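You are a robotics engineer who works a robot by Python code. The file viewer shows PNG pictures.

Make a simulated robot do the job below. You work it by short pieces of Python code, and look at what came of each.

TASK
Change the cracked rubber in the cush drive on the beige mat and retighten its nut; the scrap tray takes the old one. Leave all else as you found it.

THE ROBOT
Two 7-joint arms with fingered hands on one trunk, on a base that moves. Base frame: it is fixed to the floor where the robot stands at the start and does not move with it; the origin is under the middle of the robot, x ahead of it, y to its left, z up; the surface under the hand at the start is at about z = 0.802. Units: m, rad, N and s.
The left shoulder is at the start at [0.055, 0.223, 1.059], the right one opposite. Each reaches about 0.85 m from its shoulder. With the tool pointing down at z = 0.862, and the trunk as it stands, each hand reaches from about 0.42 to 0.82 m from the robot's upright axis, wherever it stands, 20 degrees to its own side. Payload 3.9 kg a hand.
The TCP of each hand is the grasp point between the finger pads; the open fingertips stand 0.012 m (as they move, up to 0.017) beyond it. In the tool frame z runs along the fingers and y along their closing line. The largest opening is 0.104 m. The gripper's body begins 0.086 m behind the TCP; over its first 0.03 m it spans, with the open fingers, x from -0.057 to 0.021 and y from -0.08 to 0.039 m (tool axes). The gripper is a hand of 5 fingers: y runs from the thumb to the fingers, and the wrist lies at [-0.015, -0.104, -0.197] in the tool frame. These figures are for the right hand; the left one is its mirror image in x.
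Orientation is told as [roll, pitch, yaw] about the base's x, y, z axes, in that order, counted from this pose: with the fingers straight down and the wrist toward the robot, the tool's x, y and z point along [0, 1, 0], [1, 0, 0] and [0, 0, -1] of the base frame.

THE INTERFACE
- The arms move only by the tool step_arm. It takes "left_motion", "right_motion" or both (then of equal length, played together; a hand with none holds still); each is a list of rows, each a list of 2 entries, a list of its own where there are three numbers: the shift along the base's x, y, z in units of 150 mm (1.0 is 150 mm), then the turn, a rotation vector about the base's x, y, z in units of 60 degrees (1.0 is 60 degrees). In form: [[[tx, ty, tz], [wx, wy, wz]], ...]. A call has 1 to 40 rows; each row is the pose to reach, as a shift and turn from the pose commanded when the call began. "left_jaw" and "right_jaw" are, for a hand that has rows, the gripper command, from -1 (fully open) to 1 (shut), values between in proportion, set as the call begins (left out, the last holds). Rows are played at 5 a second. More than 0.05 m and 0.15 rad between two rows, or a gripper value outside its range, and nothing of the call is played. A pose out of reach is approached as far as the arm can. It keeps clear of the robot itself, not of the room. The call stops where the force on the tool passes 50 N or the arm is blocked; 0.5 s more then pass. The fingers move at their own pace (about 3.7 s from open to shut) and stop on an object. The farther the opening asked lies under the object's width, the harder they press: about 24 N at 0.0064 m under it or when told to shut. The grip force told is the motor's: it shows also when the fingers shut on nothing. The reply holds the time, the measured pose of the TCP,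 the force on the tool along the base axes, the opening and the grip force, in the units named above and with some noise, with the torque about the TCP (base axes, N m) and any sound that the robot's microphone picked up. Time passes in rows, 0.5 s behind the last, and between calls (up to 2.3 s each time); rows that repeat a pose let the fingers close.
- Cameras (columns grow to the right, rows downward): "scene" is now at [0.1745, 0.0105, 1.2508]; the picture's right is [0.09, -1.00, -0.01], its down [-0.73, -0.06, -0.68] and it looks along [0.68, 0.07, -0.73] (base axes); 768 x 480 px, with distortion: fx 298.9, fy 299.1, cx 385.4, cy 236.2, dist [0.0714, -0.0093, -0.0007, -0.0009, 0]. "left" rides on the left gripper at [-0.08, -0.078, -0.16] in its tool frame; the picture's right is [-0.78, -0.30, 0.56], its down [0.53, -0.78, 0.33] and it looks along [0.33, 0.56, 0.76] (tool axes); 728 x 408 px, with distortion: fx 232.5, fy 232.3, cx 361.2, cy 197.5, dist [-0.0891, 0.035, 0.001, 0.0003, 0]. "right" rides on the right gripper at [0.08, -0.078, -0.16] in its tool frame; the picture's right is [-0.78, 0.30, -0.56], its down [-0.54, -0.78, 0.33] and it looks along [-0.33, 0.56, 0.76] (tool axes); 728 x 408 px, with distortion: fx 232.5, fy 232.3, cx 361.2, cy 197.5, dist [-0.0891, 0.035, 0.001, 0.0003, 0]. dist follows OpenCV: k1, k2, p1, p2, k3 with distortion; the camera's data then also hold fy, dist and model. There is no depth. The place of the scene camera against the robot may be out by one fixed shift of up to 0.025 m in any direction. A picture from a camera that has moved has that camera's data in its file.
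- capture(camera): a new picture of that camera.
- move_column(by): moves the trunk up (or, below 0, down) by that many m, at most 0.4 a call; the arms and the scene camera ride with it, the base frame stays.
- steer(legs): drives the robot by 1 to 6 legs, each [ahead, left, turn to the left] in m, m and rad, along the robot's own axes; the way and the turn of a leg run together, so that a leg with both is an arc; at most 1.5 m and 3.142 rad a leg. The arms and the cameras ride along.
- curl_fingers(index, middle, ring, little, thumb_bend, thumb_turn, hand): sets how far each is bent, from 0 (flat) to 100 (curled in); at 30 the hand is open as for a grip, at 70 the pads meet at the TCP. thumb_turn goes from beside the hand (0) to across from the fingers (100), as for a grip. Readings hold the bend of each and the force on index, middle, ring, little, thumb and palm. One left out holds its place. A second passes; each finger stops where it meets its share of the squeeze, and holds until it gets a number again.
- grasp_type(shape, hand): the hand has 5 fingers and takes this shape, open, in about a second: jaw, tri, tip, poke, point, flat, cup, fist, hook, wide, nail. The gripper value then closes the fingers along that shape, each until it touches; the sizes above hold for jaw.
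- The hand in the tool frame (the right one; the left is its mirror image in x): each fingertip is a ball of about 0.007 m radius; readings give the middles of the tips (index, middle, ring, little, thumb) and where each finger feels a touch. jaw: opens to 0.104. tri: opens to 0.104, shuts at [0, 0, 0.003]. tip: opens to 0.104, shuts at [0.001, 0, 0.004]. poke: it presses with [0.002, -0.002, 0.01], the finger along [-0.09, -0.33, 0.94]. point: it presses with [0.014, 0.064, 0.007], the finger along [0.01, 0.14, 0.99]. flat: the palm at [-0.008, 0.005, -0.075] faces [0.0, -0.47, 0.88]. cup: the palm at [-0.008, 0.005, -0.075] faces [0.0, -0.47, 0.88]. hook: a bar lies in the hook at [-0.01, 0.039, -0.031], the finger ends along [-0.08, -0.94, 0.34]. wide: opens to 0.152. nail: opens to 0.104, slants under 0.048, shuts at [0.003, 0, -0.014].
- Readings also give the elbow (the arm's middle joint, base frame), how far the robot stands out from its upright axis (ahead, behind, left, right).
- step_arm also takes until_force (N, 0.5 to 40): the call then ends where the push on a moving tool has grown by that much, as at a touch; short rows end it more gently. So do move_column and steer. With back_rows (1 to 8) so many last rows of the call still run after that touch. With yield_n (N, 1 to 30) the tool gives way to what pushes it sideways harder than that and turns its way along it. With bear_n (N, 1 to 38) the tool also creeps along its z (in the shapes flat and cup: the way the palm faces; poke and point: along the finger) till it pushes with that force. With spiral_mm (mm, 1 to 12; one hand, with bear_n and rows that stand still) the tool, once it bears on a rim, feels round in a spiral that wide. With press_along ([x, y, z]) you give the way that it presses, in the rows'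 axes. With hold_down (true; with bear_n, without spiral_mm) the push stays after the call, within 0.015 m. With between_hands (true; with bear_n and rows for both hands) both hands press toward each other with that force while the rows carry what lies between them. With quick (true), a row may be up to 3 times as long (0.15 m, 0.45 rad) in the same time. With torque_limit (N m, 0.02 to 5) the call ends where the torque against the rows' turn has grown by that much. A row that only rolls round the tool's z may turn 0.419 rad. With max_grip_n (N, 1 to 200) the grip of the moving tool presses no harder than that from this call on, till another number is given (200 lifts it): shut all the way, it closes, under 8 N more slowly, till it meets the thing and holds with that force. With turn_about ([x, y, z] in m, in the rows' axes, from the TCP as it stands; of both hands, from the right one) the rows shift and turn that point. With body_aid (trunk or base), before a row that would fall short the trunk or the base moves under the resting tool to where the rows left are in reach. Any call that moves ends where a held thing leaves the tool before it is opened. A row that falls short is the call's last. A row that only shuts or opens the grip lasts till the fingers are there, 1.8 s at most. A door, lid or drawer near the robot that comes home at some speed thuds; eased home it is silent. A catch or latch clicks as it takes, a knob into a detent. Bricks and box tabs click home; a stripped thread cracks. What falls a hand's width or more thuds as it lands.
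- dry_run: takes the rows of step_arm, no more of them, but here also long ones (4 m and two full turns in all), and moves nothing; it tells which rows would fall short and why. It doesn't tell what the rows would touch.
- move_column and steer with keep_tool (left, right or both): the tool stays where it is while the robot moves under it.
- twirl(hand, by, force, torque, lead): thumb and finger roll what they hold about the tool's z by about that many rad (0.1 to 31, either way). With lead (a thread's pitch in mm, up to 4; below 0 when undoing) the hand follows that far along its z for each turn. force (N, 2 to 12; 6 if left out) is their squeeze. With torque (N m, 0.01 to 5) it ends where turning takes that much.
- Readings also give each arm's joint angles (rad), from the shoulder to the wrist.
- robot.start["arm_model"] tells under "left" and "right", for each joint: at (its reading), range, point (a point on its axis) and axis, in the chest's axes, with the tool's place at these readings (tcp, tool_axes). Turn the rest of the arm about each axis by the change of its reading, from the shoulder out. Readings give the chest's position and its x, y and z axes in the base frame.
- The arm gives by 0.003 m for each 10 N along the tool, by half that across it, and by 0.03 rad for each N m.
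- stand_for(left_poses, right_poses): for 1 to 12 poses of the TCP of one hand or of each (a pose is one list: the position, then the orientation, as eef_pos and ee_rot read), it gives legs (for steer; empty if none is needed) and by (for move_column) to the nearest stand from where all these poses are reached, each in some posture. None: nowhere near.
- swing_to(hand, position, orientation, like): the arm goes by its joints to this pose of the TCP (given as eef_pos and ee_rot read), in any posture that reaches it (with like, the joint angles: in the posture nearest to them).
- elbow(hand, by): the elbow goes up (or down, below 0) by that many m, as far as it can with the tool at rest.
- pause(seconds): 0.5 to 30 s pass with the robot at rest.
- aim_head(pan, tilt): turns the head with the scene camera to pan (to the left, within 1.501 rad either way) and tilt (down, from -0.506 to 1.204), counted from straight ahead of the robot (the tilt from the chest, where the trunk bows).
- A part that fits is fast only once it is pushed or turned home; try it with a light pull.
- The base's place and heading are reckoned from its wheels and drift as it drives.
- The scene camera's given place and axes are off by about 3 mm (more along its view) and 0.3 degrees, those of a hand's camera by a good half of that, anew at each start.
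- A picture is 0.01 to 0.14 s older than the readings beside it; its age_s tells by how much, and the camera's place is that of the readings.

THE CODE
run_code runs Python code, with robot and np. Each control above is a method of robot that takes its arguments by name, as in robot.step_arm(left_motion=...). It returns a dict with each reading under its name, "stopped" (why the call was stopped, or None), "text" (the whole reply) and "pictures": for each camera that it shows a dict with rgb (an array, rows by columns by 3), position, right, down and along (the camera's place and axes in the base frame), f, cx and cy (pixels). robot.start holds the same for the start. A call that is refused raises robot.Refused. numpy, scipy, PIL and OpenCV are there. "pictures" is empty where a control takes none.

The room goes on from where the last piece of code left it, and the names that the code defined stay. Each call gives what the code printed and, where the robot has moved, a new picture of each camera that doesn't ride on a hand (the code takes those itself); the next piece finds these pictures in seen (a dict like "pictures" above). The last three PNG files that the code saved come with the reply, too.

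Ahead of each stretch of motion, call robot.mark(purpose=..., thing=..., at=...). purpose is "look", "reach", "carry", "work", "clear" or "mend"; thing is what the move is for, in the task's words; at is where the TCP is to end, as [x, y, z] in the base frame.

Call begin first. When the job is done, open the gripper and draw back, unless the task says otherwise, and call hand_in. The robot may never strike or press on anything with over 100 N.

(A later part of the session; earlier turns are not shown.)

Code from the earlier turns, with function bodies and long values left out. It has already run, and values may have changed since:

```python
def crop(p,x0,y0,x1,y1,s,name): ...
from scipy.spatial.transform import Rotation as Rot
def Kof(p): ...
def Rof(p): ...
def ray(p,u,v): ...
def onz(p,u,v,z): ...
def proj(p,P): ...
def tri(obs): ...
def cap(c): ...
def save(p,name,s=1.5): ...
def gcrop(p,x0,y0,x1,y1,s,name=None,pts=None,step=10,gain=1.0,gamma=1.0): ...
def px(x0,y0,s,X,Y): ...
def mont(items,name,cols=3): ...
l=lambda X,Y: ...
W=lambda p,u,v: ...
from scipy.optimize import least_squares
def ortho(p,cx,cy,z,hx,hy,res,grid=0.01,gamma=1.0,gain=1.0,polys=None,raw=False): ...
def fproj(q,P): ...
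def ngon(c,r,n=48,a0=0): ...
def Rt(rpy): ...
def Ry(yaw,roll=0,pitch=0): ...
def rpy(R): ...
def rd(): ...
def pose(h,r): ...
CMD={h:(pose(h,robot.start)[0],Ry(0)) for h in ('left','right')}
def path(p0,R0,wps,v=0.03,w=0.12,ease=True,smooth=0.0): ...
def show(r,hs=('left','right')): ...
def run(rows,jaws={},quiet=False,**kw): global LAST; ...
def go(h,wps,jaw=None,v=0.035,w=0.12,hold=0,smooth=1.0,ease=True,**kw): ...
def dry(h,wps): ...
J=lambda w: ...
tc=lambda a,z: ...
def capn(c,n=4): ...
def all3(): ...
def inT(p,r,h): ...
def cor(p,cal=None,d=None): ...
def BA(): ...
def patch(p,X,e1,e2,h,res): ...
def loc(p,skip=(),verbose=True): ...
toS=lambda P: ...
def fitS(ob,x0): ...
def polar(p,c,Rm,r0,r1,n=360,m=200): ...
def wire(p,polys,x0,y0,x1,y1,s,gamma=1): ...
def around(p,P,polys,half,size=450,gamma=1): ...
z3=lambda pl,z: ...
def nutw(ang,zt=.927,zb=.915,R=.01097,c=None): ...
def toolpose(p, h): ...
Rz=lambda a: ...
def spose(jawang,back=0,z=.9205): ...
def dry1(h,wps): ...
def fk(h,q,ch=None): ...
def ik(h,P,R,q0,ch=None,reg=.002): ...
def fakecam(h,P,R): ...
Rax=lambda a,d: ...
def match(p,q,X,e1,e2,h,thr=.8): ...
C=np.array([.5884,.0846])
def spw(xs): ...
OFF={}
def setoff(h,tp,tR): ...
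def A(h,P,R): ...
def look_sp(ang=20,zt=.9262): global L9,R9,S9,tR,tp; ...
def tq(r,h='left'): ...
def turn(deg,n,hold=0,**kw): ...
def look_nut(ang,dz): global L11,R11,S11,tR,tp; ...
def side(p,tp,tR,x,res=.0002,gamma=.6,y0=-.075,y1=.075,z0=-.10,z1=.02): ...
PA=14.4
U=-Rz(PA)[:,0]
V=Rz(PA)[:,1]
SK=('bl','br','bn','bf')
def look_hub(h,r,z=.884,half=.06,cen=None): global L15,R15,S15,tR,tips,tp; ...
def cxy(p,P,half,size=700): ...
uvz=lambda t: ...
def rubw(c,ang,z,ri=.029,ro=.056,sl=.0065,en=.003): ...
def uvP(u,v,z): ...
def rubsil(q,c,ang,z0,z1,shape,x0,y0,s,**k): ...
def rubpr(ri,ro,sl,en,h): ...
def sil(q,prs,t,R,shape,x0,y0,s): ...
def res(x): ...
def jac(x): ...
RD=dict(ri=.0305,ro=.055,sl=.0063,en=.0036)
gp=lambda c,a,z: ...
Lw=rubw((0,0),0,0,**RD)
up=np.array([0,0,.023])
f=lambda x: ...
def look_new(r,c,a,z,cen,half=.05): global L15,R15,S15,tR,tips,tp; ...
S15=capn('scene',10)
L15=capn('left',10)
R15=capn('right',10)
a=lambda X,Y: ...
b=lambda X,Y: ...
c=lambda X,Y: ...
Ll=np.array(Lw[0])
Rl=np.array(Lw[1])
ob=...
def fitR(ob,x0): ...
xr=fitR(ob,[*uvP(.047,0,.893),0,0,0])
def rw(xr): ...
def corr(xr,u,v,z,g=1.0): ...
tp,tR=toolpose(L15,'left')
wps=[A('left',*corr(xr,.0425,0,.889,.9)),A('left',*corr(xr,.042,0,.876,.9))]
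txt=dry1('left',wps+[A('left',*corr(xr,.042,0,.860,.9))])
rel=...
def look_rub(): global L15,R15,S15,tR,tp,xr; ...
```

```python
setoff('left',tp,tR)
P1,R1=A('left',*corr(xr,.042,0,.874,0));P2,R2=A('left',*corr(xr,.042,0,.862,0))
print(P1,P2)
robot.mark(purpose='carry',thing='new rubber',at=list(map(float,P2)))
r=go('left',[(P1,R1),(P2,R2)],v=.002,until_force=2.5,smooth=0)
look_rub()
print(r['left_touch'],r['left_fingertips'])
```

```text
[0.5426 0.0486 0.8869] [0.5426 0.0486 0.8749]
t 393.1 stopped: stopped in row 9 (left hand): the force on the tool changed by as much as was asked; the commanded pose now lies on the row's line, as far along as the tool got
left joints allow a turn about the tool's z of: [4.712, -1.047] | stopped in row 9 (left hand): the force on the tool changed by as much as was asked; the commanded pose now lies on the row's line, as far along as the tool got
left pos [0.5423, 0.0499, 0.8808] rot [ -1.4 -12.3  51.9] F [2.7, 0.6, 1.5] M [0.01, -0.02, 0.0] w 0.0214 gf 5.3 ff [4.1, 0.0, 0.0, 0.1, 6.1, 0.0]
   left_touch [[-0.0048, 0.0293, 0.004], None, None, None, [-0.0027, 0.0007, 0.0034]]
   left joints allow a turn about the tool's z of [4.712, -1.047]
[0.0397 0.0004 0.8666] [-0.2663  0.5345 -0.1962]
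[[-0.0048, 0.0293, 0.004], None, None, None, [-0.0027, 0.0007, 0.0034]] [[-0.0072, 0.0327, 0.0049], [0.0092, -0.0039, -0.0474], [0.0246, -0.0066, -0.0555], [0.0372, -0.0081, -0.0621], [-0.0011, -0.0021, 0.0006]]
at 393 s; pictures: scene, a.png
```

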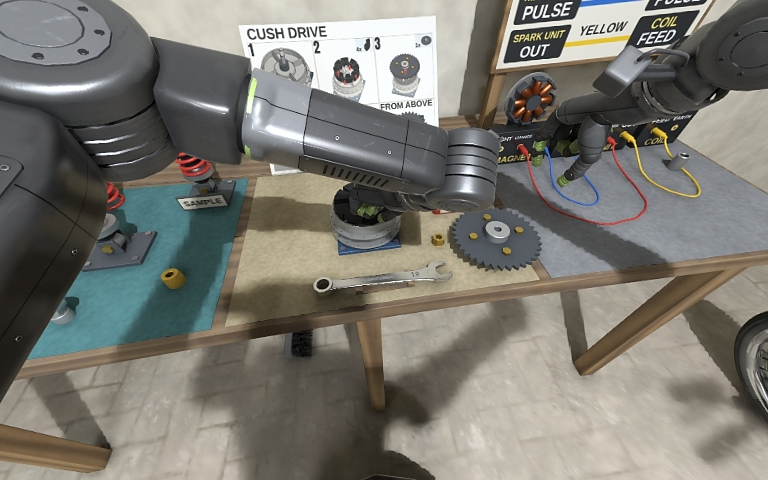

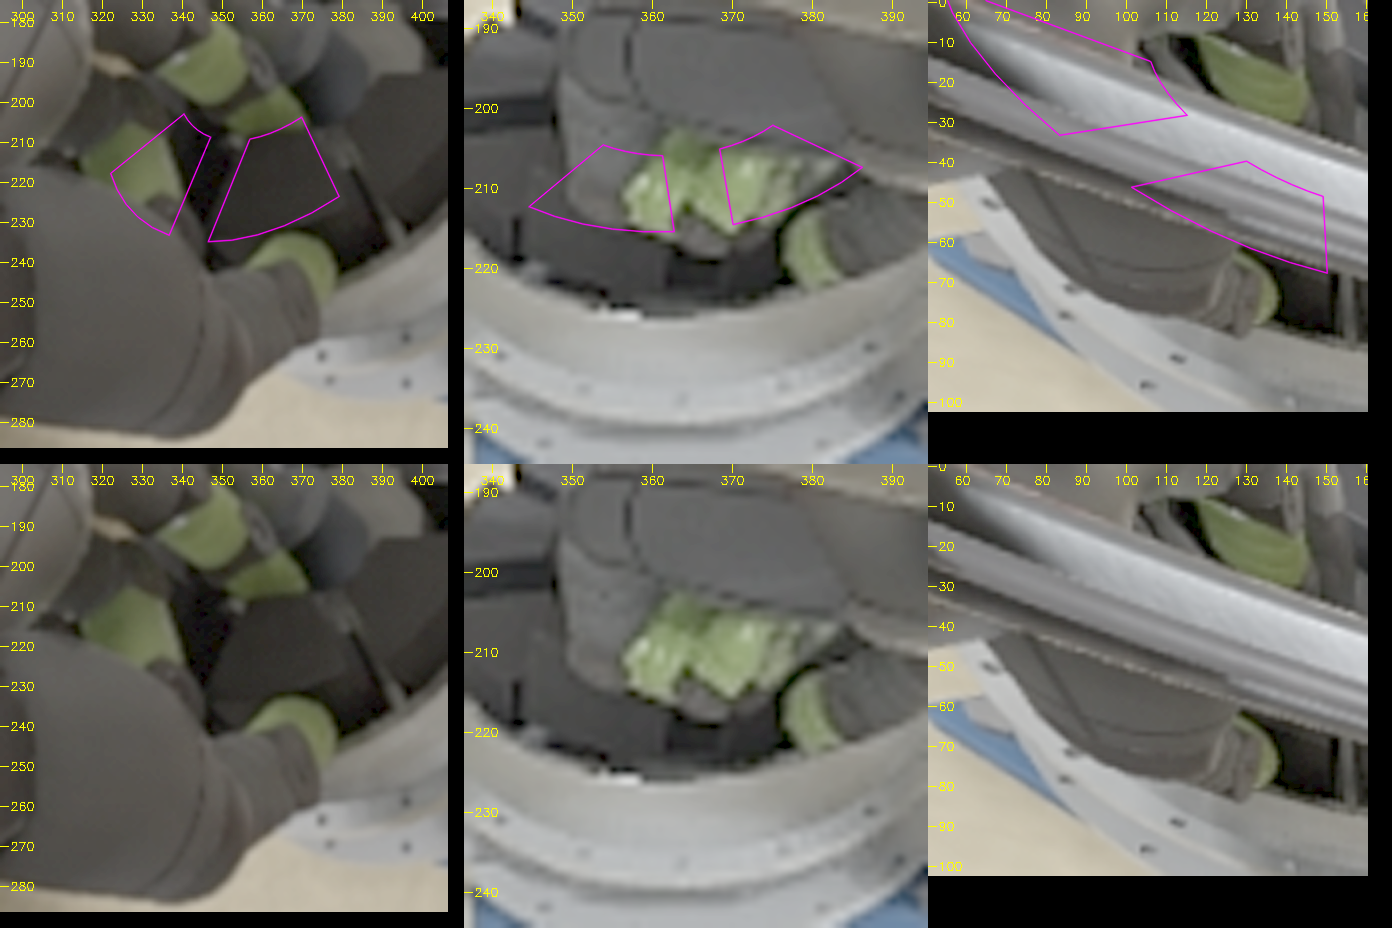

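```python
gcrop(L15,310,175,420,275,11,'a.png',gamma=.45)
gcrop(S15,330,195,400,240,18,'b.png',gamma=.5)
gcrop(R15,90,0,200,110,10,'c.png',gamma=.45)
print(rel, RD)
```

```text
(array([0.011 , 0.0201, 0.0201]), array([[-0.6062,  0.7949, -0.0267],
       [ 0.7715,  0.5958,  0.2229],
       [ 0.1931,  0.1146, -0.9745]])) {'ri': 0.0305, 'ro': 0.055, 'sl': 0.0063, 'en': 0.0036}
at 393 s; pictures: a.png, b.png, c.png
```

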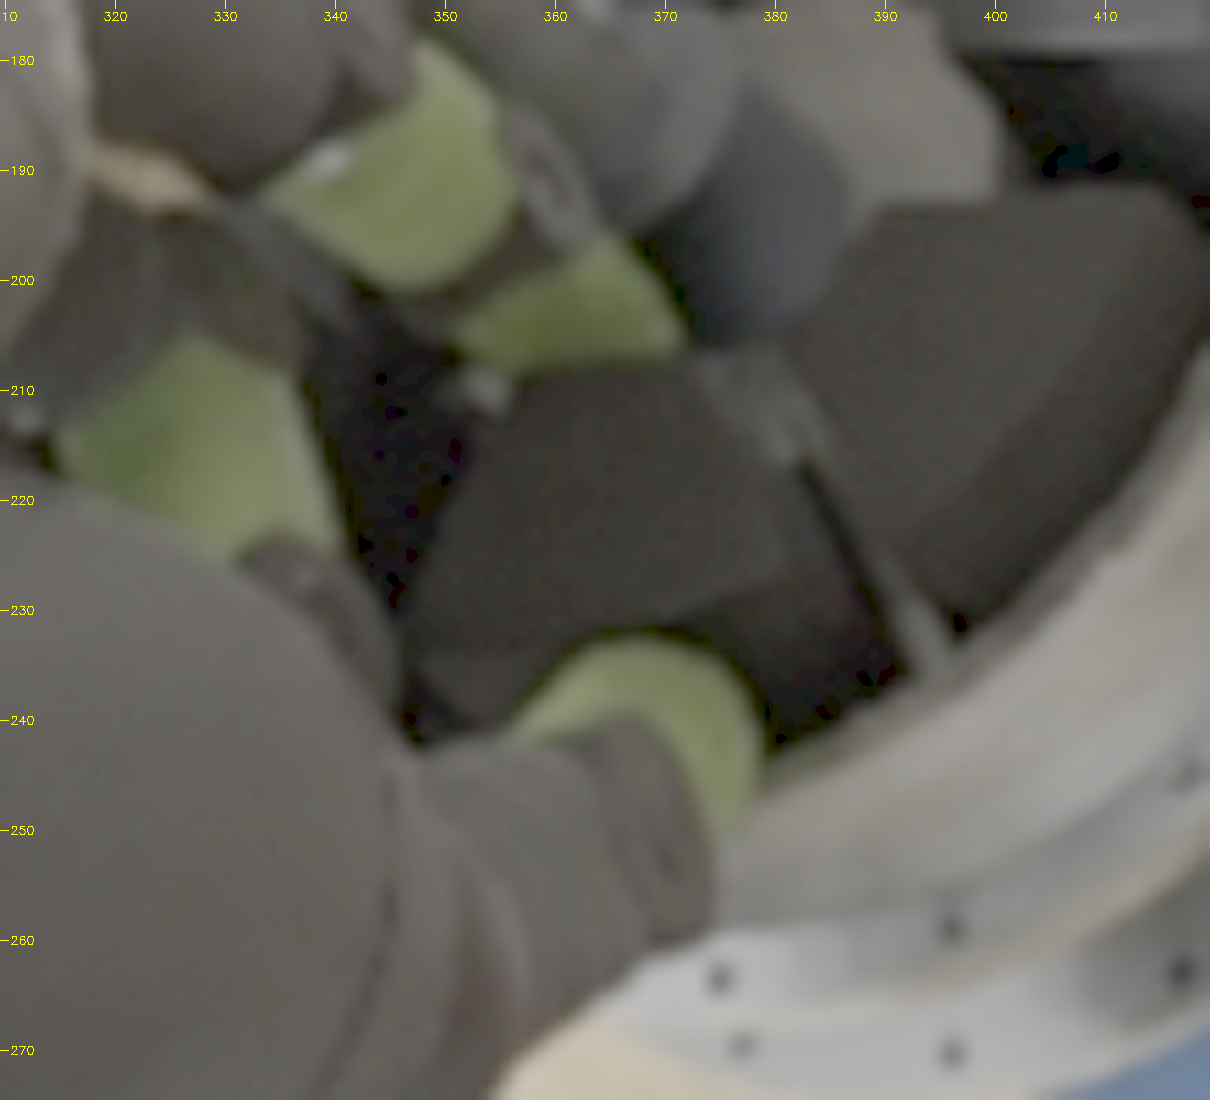

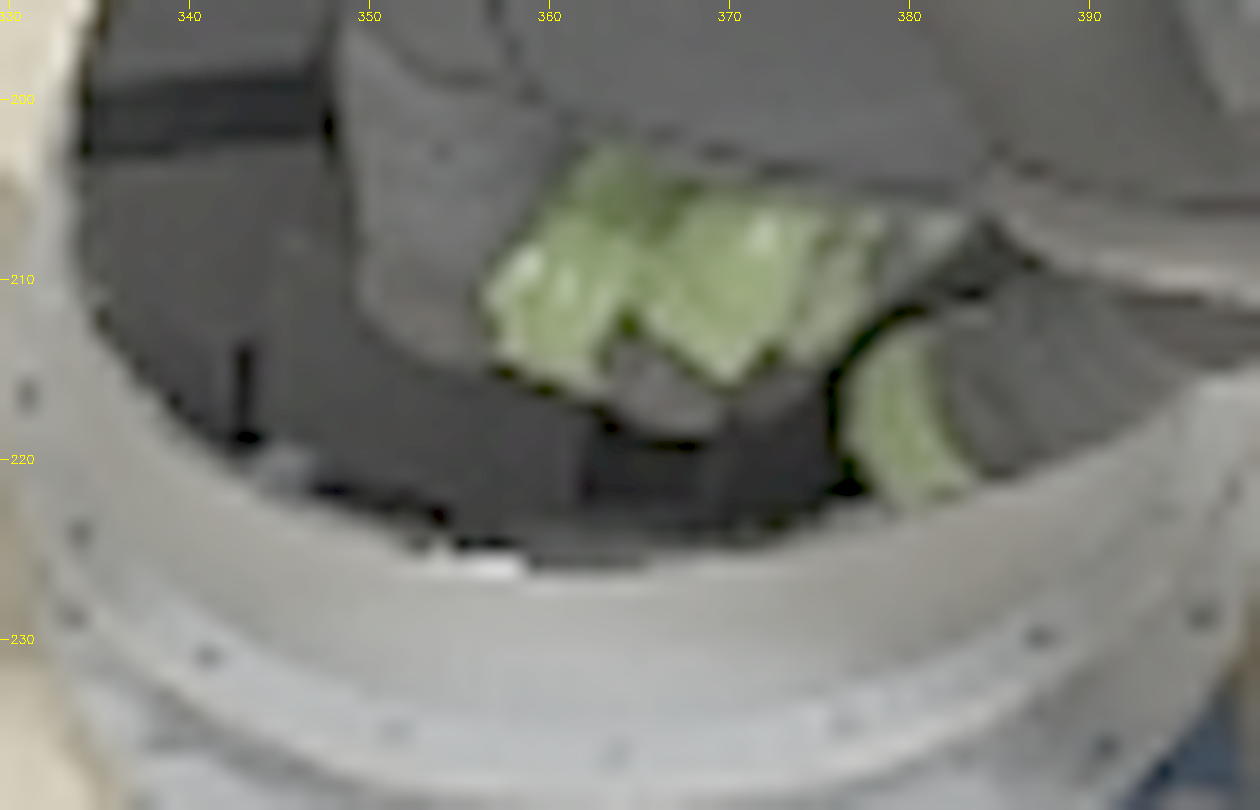

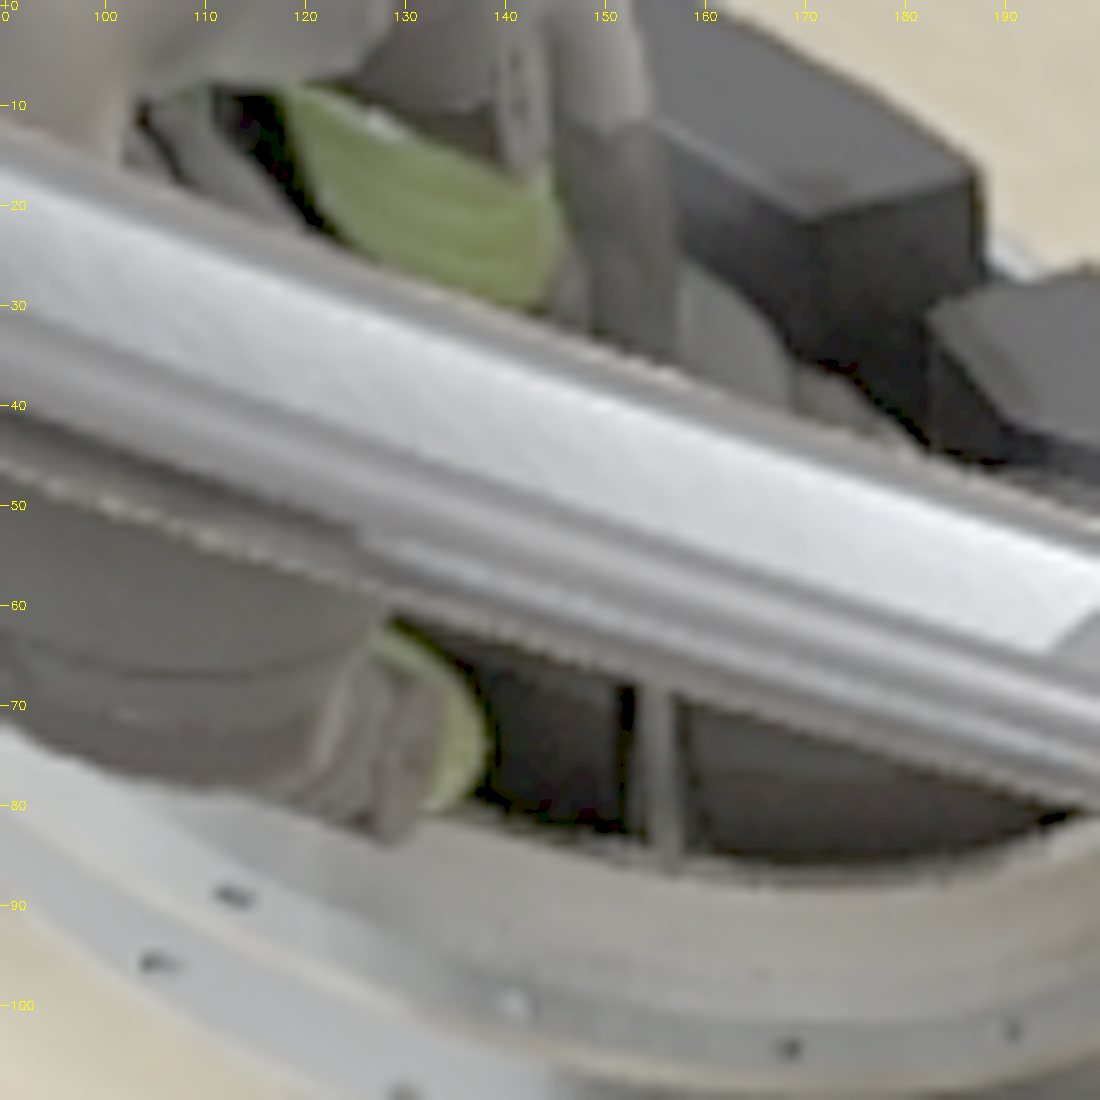

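```python
W_=rw(xr)
rim=[np.array([*C,.871])+.0575*np.array([np.cos(a),np.sin(a),0]) for a in np.linspace(0,2*np.pi,60)]
a=wire(S15,W_+[rim],330,195,400,240,16,.4)
# average several scene pictures for less grain
ims=[capn('scene')['rgb'].astype(float) for _ in range(8)]
Sm=dict(S15);Sm['rgb']=np.clip((np.mean(ims,0)-5)*3.2,0,255).astype(np.uint8)
b=wire(Sm,[],330,195,400,240,16,.8)
mont([a,b],'a.png',1)
ims=[capn('left')['rgb'].astype(float) for _ in range(8)]
Lm=dict(L15);Lm['rgb']=np.clip((np.mean(ims,0))*4,0,255).astype(np.uint8)
mont([wire(Lm,W_+[rim],290,165,430,275,7,.7),wire(Lm,[],290,165,430,275,7,.7)],'b.png',1)
```

```text
at 393 s; pictures: a.png, b.png
```

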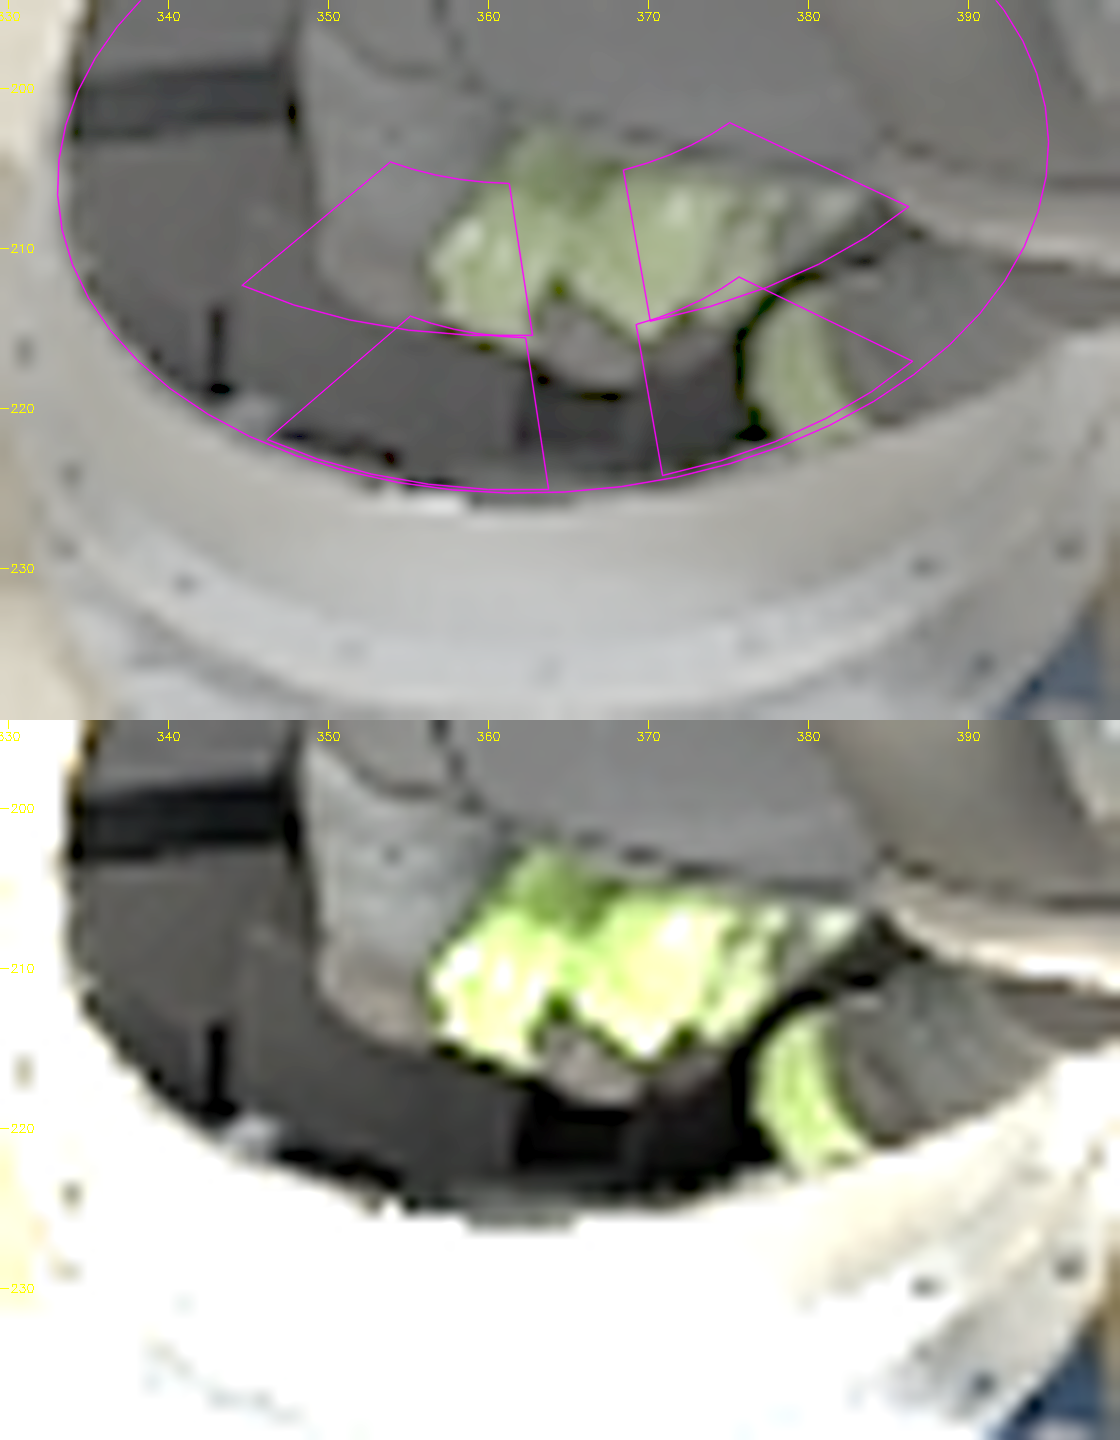

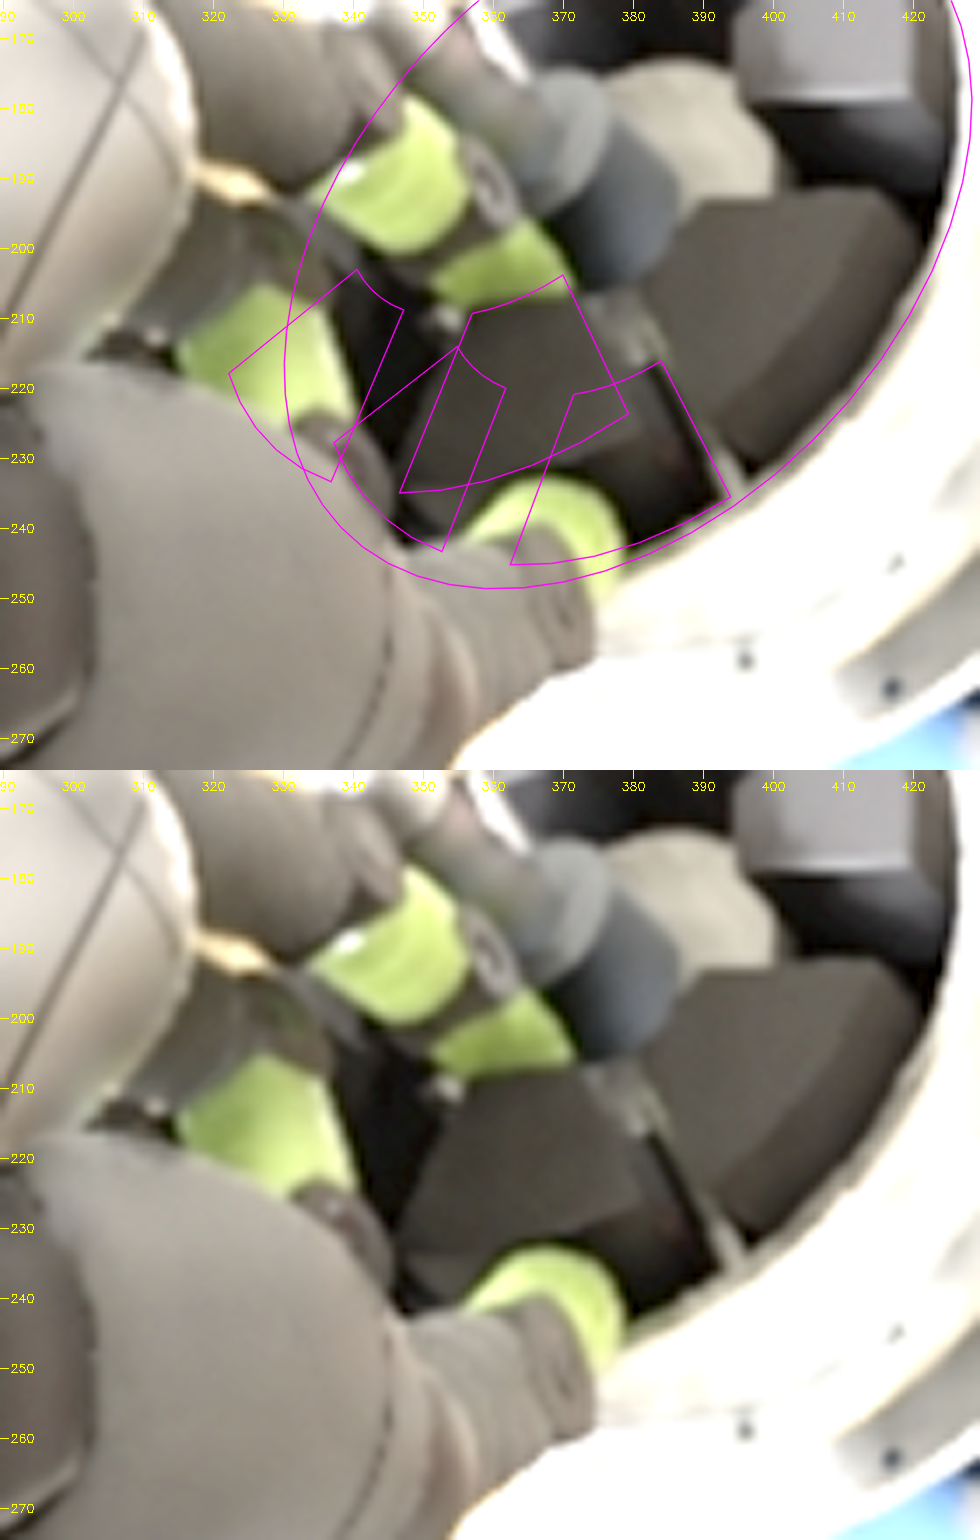

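```python
print(np.array(Ll).round(4));print(np.array(Rl).round(4));print(U,V)
T=np.array([0,0,.023])
ob=[(L15,Rl[0]+T,(357,208.5)),(L15,Rl[5]+T,(371.5,206)),(L15,Rl[6]+T,(381,225.5)),(L15,Rl[11]+T,(347.5,234)),(S15,Ll[6]+T,(344.7,208.7)),(S15,Ll[6],(345,219)),(S15,Ll[11],(362,223.5))]
x2=fitR(ob,xr)
W_=rw(x2)
for w in W_: print([uvz(w[i]).round(4) for i in (0,5,6,11)])
ribs=[[np.array([*C,.871])+Rz(PA+a)@[rr,s*.0015,0] for rr,s in ((.026,1),(.0575,1),(.0575,-1),(.026,-1))] for a in (135,225)]
ims=[capn('right')['rgb'].astype(float) for _ in range(8)]
Rm=dict(R15);Rm['rgb']=np.clip((np.mean(ims,0))*3,0,255).astype(np.uint8)
mont([wire(Sm,W_+ribs,330,195,400,240,14,.7),wire(Lm,W_+ribs,290,165,430,275,7,.7),wire(Rm,W_+ribs,60,0,200,100,7,.7)],'a.png',2)
```

```text
[[-0.0298  0.0063  0.    ]
 [-0.0291  0.009   0.    ]
 [-0.0282  0.0116  0.    ]
 [-0.027   0.0142  0.    ]
 [-0.0256  0.0166  0.    ]
 [-0.024   0.0189  0.    ]
 [-0.0414  0.0363  0.    ]
 [-0.0454  0.031   0.    ]
 [-0.0488  0.0253  0.    ]
 [-0.0515  0.0192  0.    ]
 [-0.0535  0.0129  0.    ]
 [-0.0546  0.0063  0.    ]]
[[-0.0298 -0.0063  0.    ]
 [-0.0291 -0.009   0.    ]
 [-0.0282 -0.0116  0.    ]
 [-0.027  -0.0142  0.    ]
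 [-0.0256 -0.0166  0.    ]
 [-0.024  -0.0189  0.    ]
 [-0.0414 -0.0363  0.    ]
 [-0.0454 -0.031   0.    ]
 [-0.0488 -0.0253  0.    ]
 [-0.0515 -0.0192  0.    ]
 [-0.0535 -0.0129  0.    ]
 [-0.0546 -0.0063  0.    ]]
[-0.9686 -0.2487 -0.    ] [-0.2487  0.9686  0.    ]
[0.0391 0.0027 0.8681] [ 6.7712  0.7763 -2.0815] [ 0.6  0.2  0.  -1.5  0.5  0.6 -1.1  0.2 -0.   0.4 -0.4 -0.   0.2  0.5]
[array([0.0267, 0.0085, 0.8687]), array([0.0203, 0.0208, 0.8701]), array([0.0371, 0.0387, 0.8723]), array([0.0515, 0.0094, 0.869 ])]
[array([0.0265, 0.0058, 0.8915]), array([0.0201, 0.018 , 0.8929]), array([0.0368, 0.0359, 0.8952]), array([0.0512, 0.0067, 0.8918])]
[array([ 0.0272, -0.004 ,  0.8672]), array([ 0.0218, -0.0167,  0.8656]), array([ 0.0398, -0.0333,  0.8638]), array([ 0.0519, -0.0031,  0.8675])]
[array([ 0.0269, -0.0067,  0.89  ]), array([ 0.0215, -0.0194,  0.8884]), array([ 0.0396, -0.036 ,  0.8866]), array([ 0.0517, -0.0058,  0.8903])]
at 393 s; pictures: a.png
```

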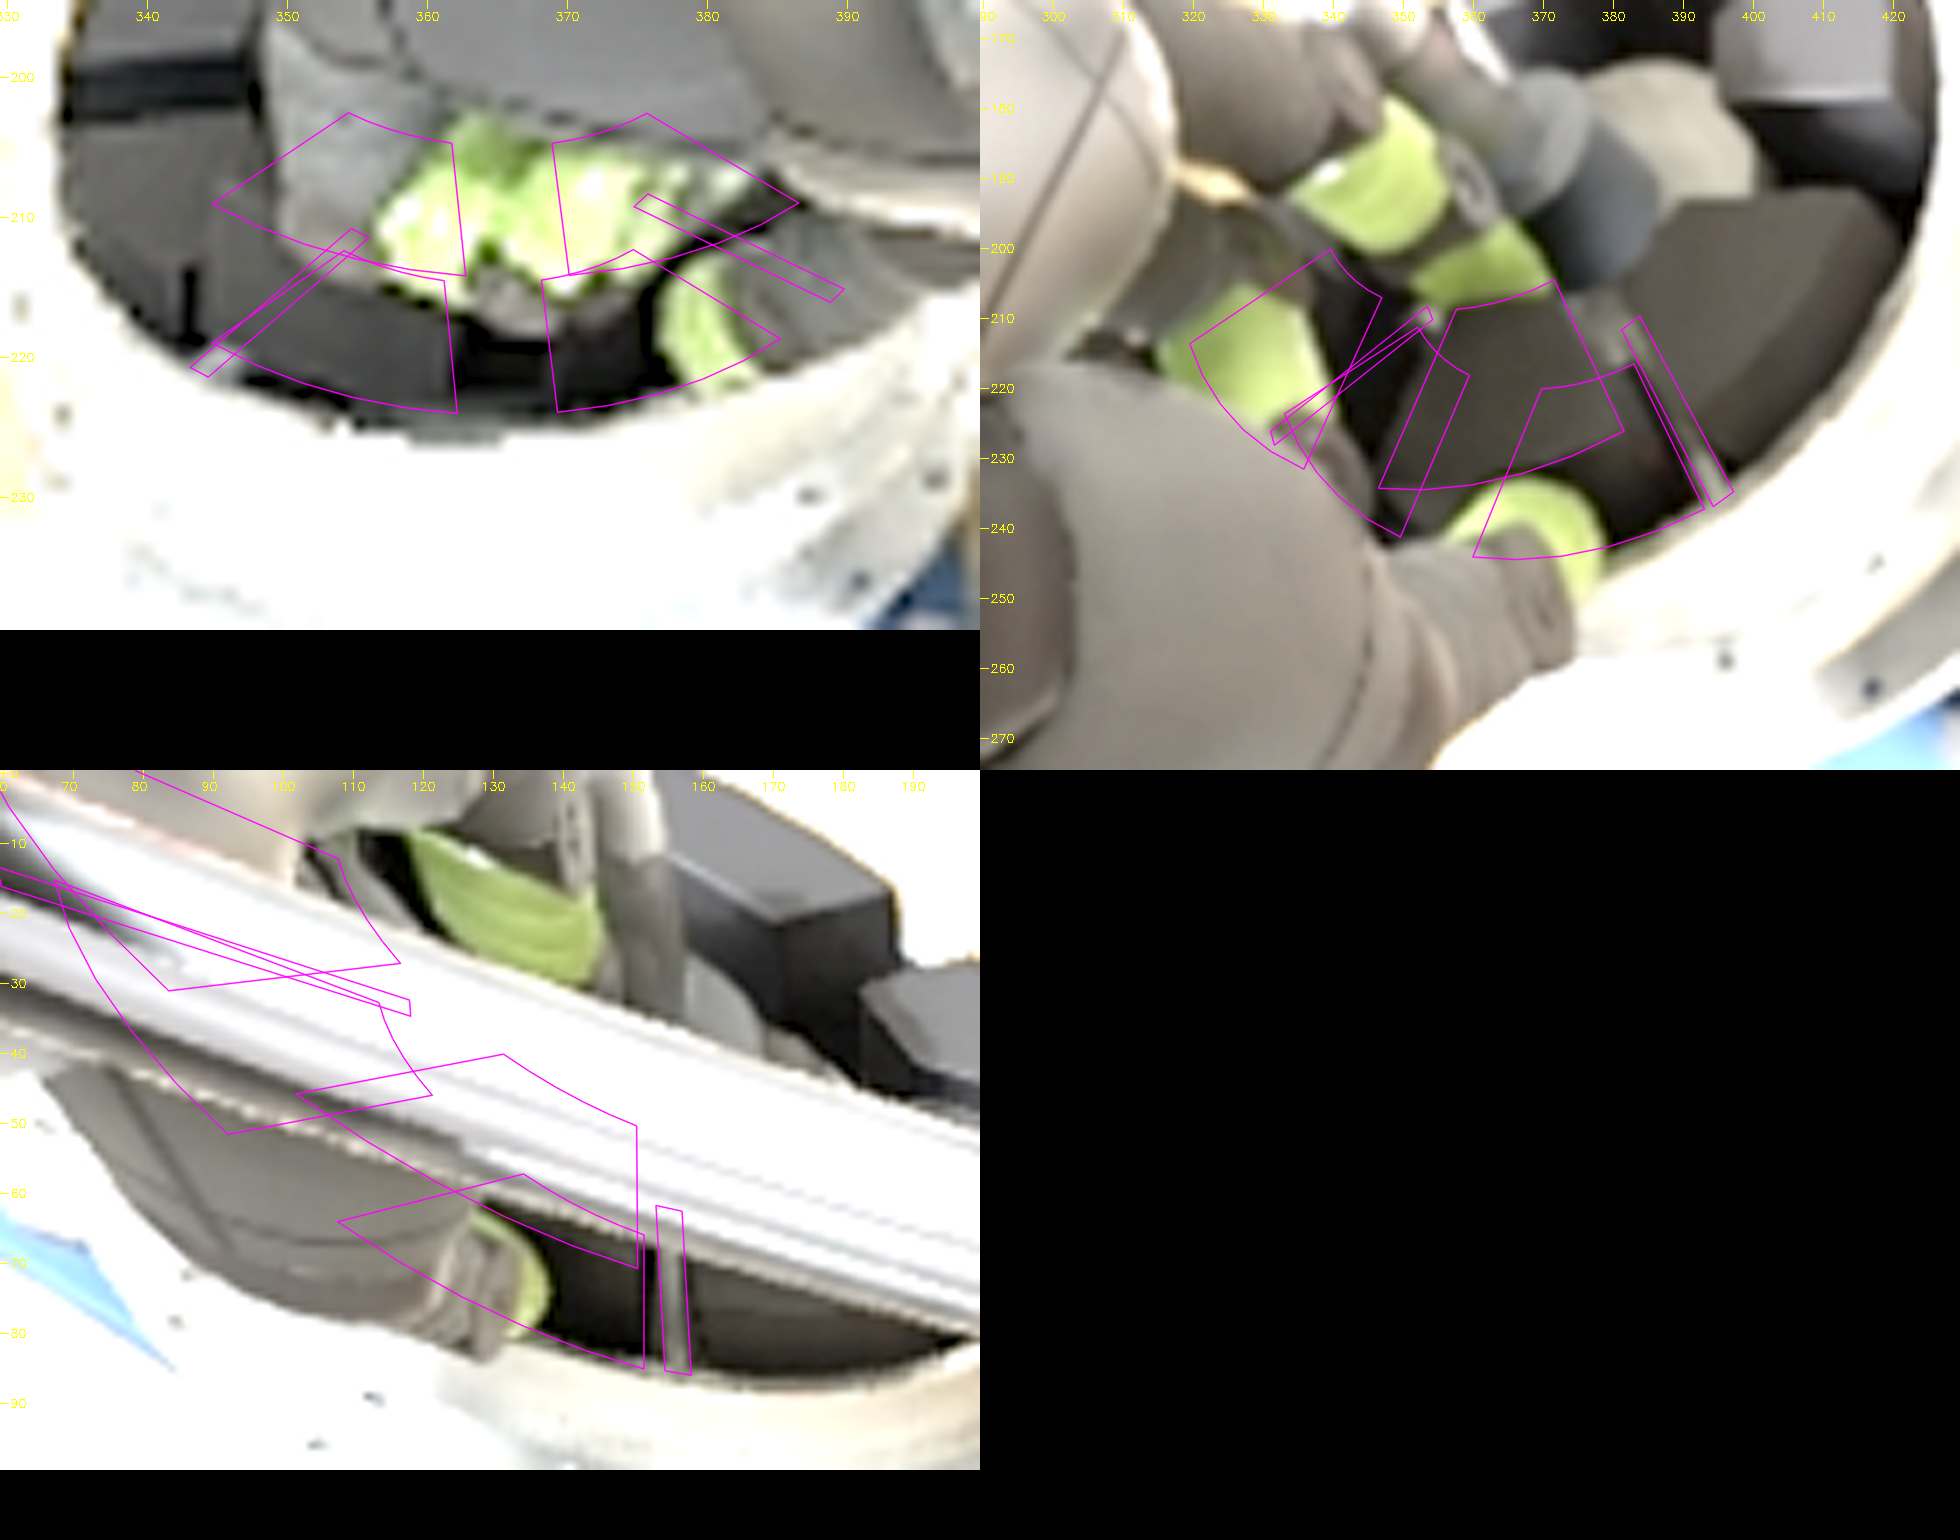

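```python
rel=(tR.T@(x2[:3]-tp),tR.T@Rz(PA)@Rot.from_euler('xyz',x2[3:]).as_matrix())
setoff('left',tp,tR);print(OFF['left'][0])
dR=Rz(2.0);P1,R1=A('left',uvP(.0423,.0002,.8695)+dR@(tp-x2[:3]),dR@tR)
print(P1-CMD['left'][0])
robot.mark(purpose='carry',thing='new rubber',at=list(map(float,P1)))
r=go('left',[(P1,R1)],v=.0015,smooth=0)
look_rub()
print(r['left_touch'],r['left_fingertips'])
def avg(cam,p,g=3,n=6):
    q=dict(p);q['rgb']=np.clip(np.mean([capn(cam)['rgb'].astype(float) for _ in range(n)],0)*g,0,255).astype(np.uint8);return q
def look2(x):
    global Sm,Lm,Rm
    Sm,Lm,Rm=avg('scene',S15,2.6),avg('left',L15,4),avg('right',R15,3)
    W_=rw(x)
    mont([wire(Sm,W_+ribs,330,195,400,240,13,.7),wire(Lm,W_+ribs,300,185,430,270,7,.7),wire(Sm,[],330,195,400,240,13,.7),wire(Rm,W_+ribs,70,10,200,95,7,.7)],'a.png',2)
look2(xr)
```

```text
[-0.001   0.0001 -0.0014]
[-0.0015 -0.0034  0.0014]
t 394.4 stopped: None
left joints allow a turn about the tool's z of: [4.712, -1.047]
left pos [0.5397, 0.0457, 0.883] rot [ -1.5 -12.   53.8] F [0.5, 0.4, -0.1] M [-0.03, 0.02, -0.01] w 0.0204 gf 6.6 ff [6.3, 0.0, 0.0, 0.0, 6.4, 0.0]
   left_touch [[-0.0049, 0.0314, 0.0047], None, None, None, [-0.0016, 0.0061, 0.0005]]
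   left joints allow a turn about the tool's z of [4.712, -1.047]
[0.0445 0.0006 0.8699] [ 6.47    1.0415 -0.1239]
[[-0.0049, 0.0314, 0.0047], None, None, None, [-0.0016, 0.0061, 0.0005]] [[-0.0072, 0.0351, 0.0049], [0.0092, -0.0039, -0.0474], [0.0246, -0.0066, -0.0555], [0.0372, -0.0081, -0.0621], [0.0006, -0.0001, -0.0002]]
at 394 s; pictures: scene, a.png
```

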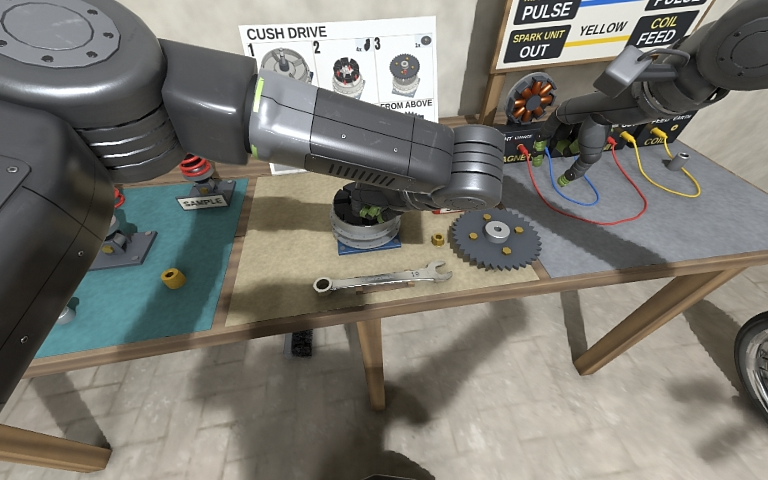

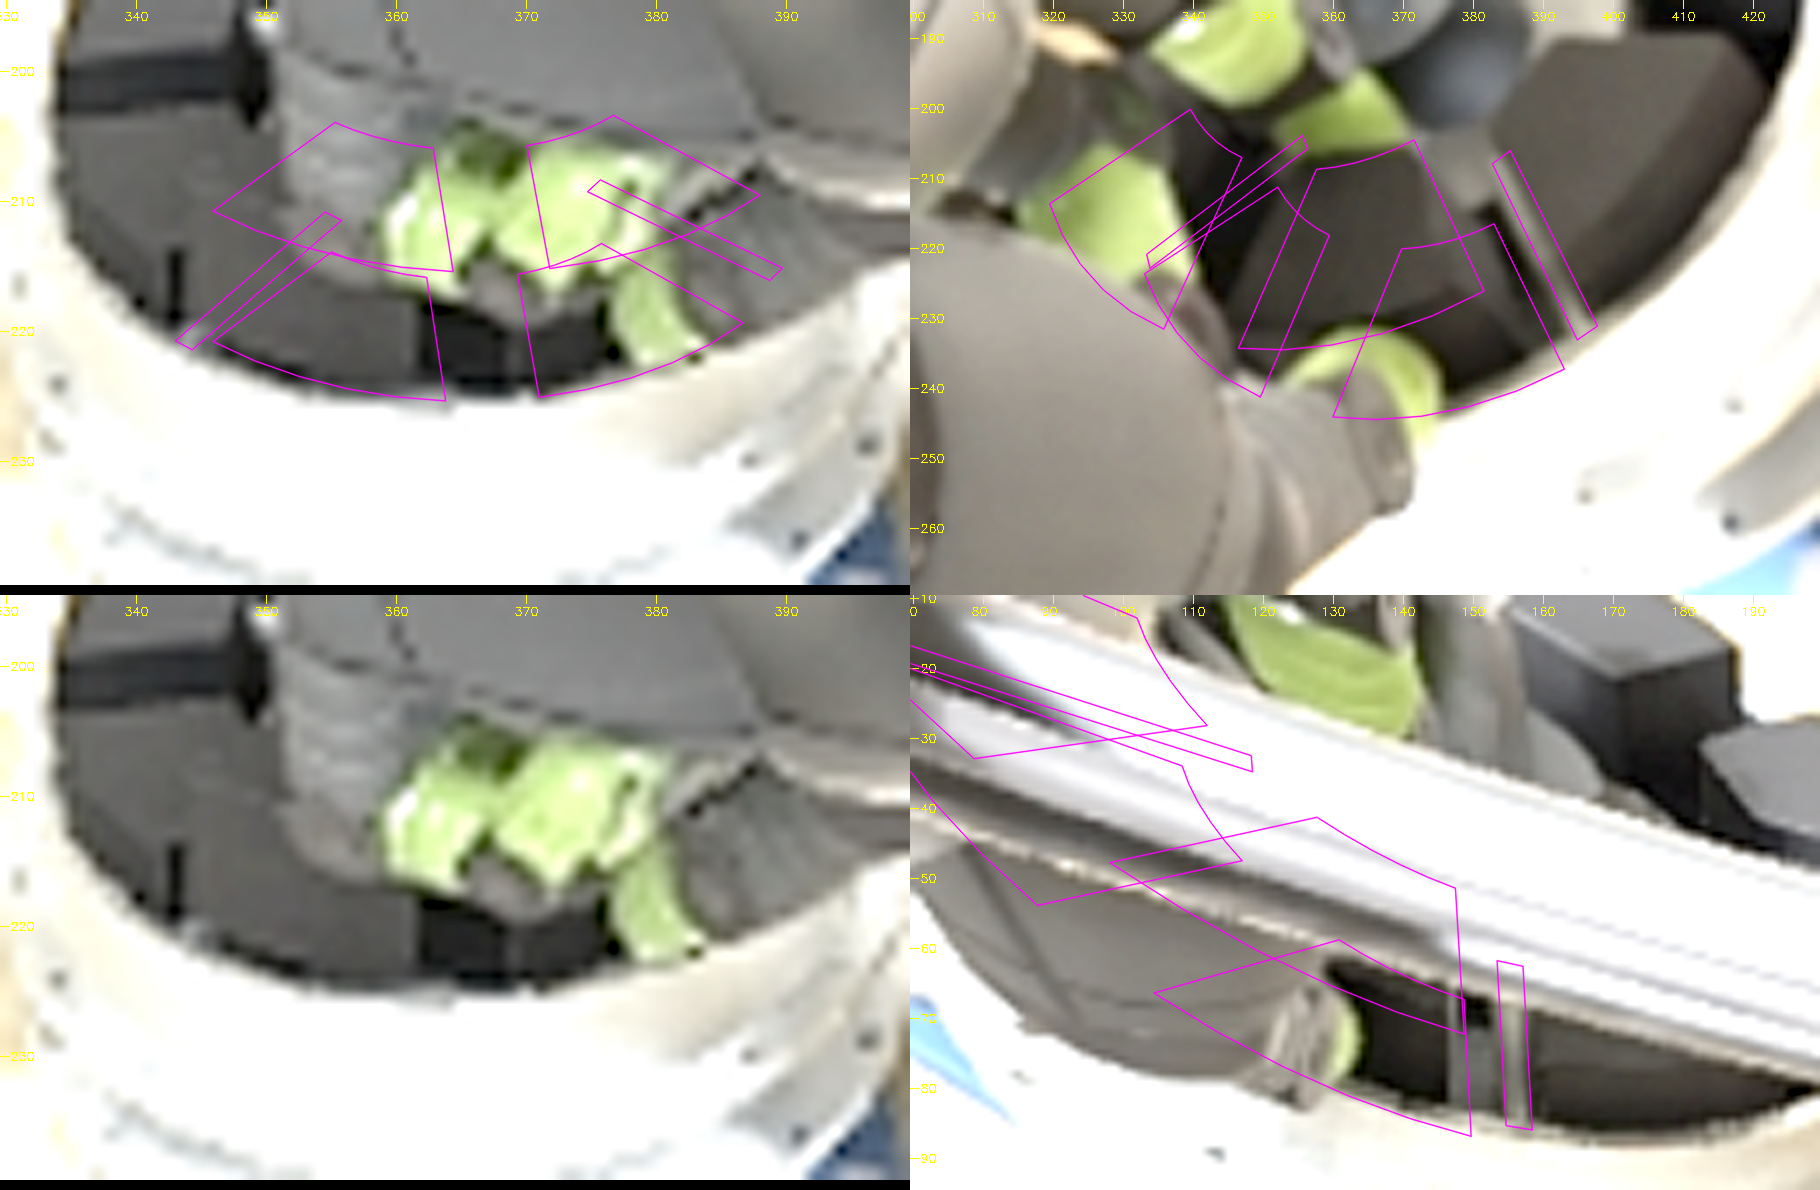

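```python
mont([wire(Lm,[],335,195,405,250,14,.8),wire(Sm,[],335,200,385,232,19,.8),wire(Rm,[],115,50,175,95,15,.8)],'a.png',2)
```

```text
at 394 s; pictures: a.png
```

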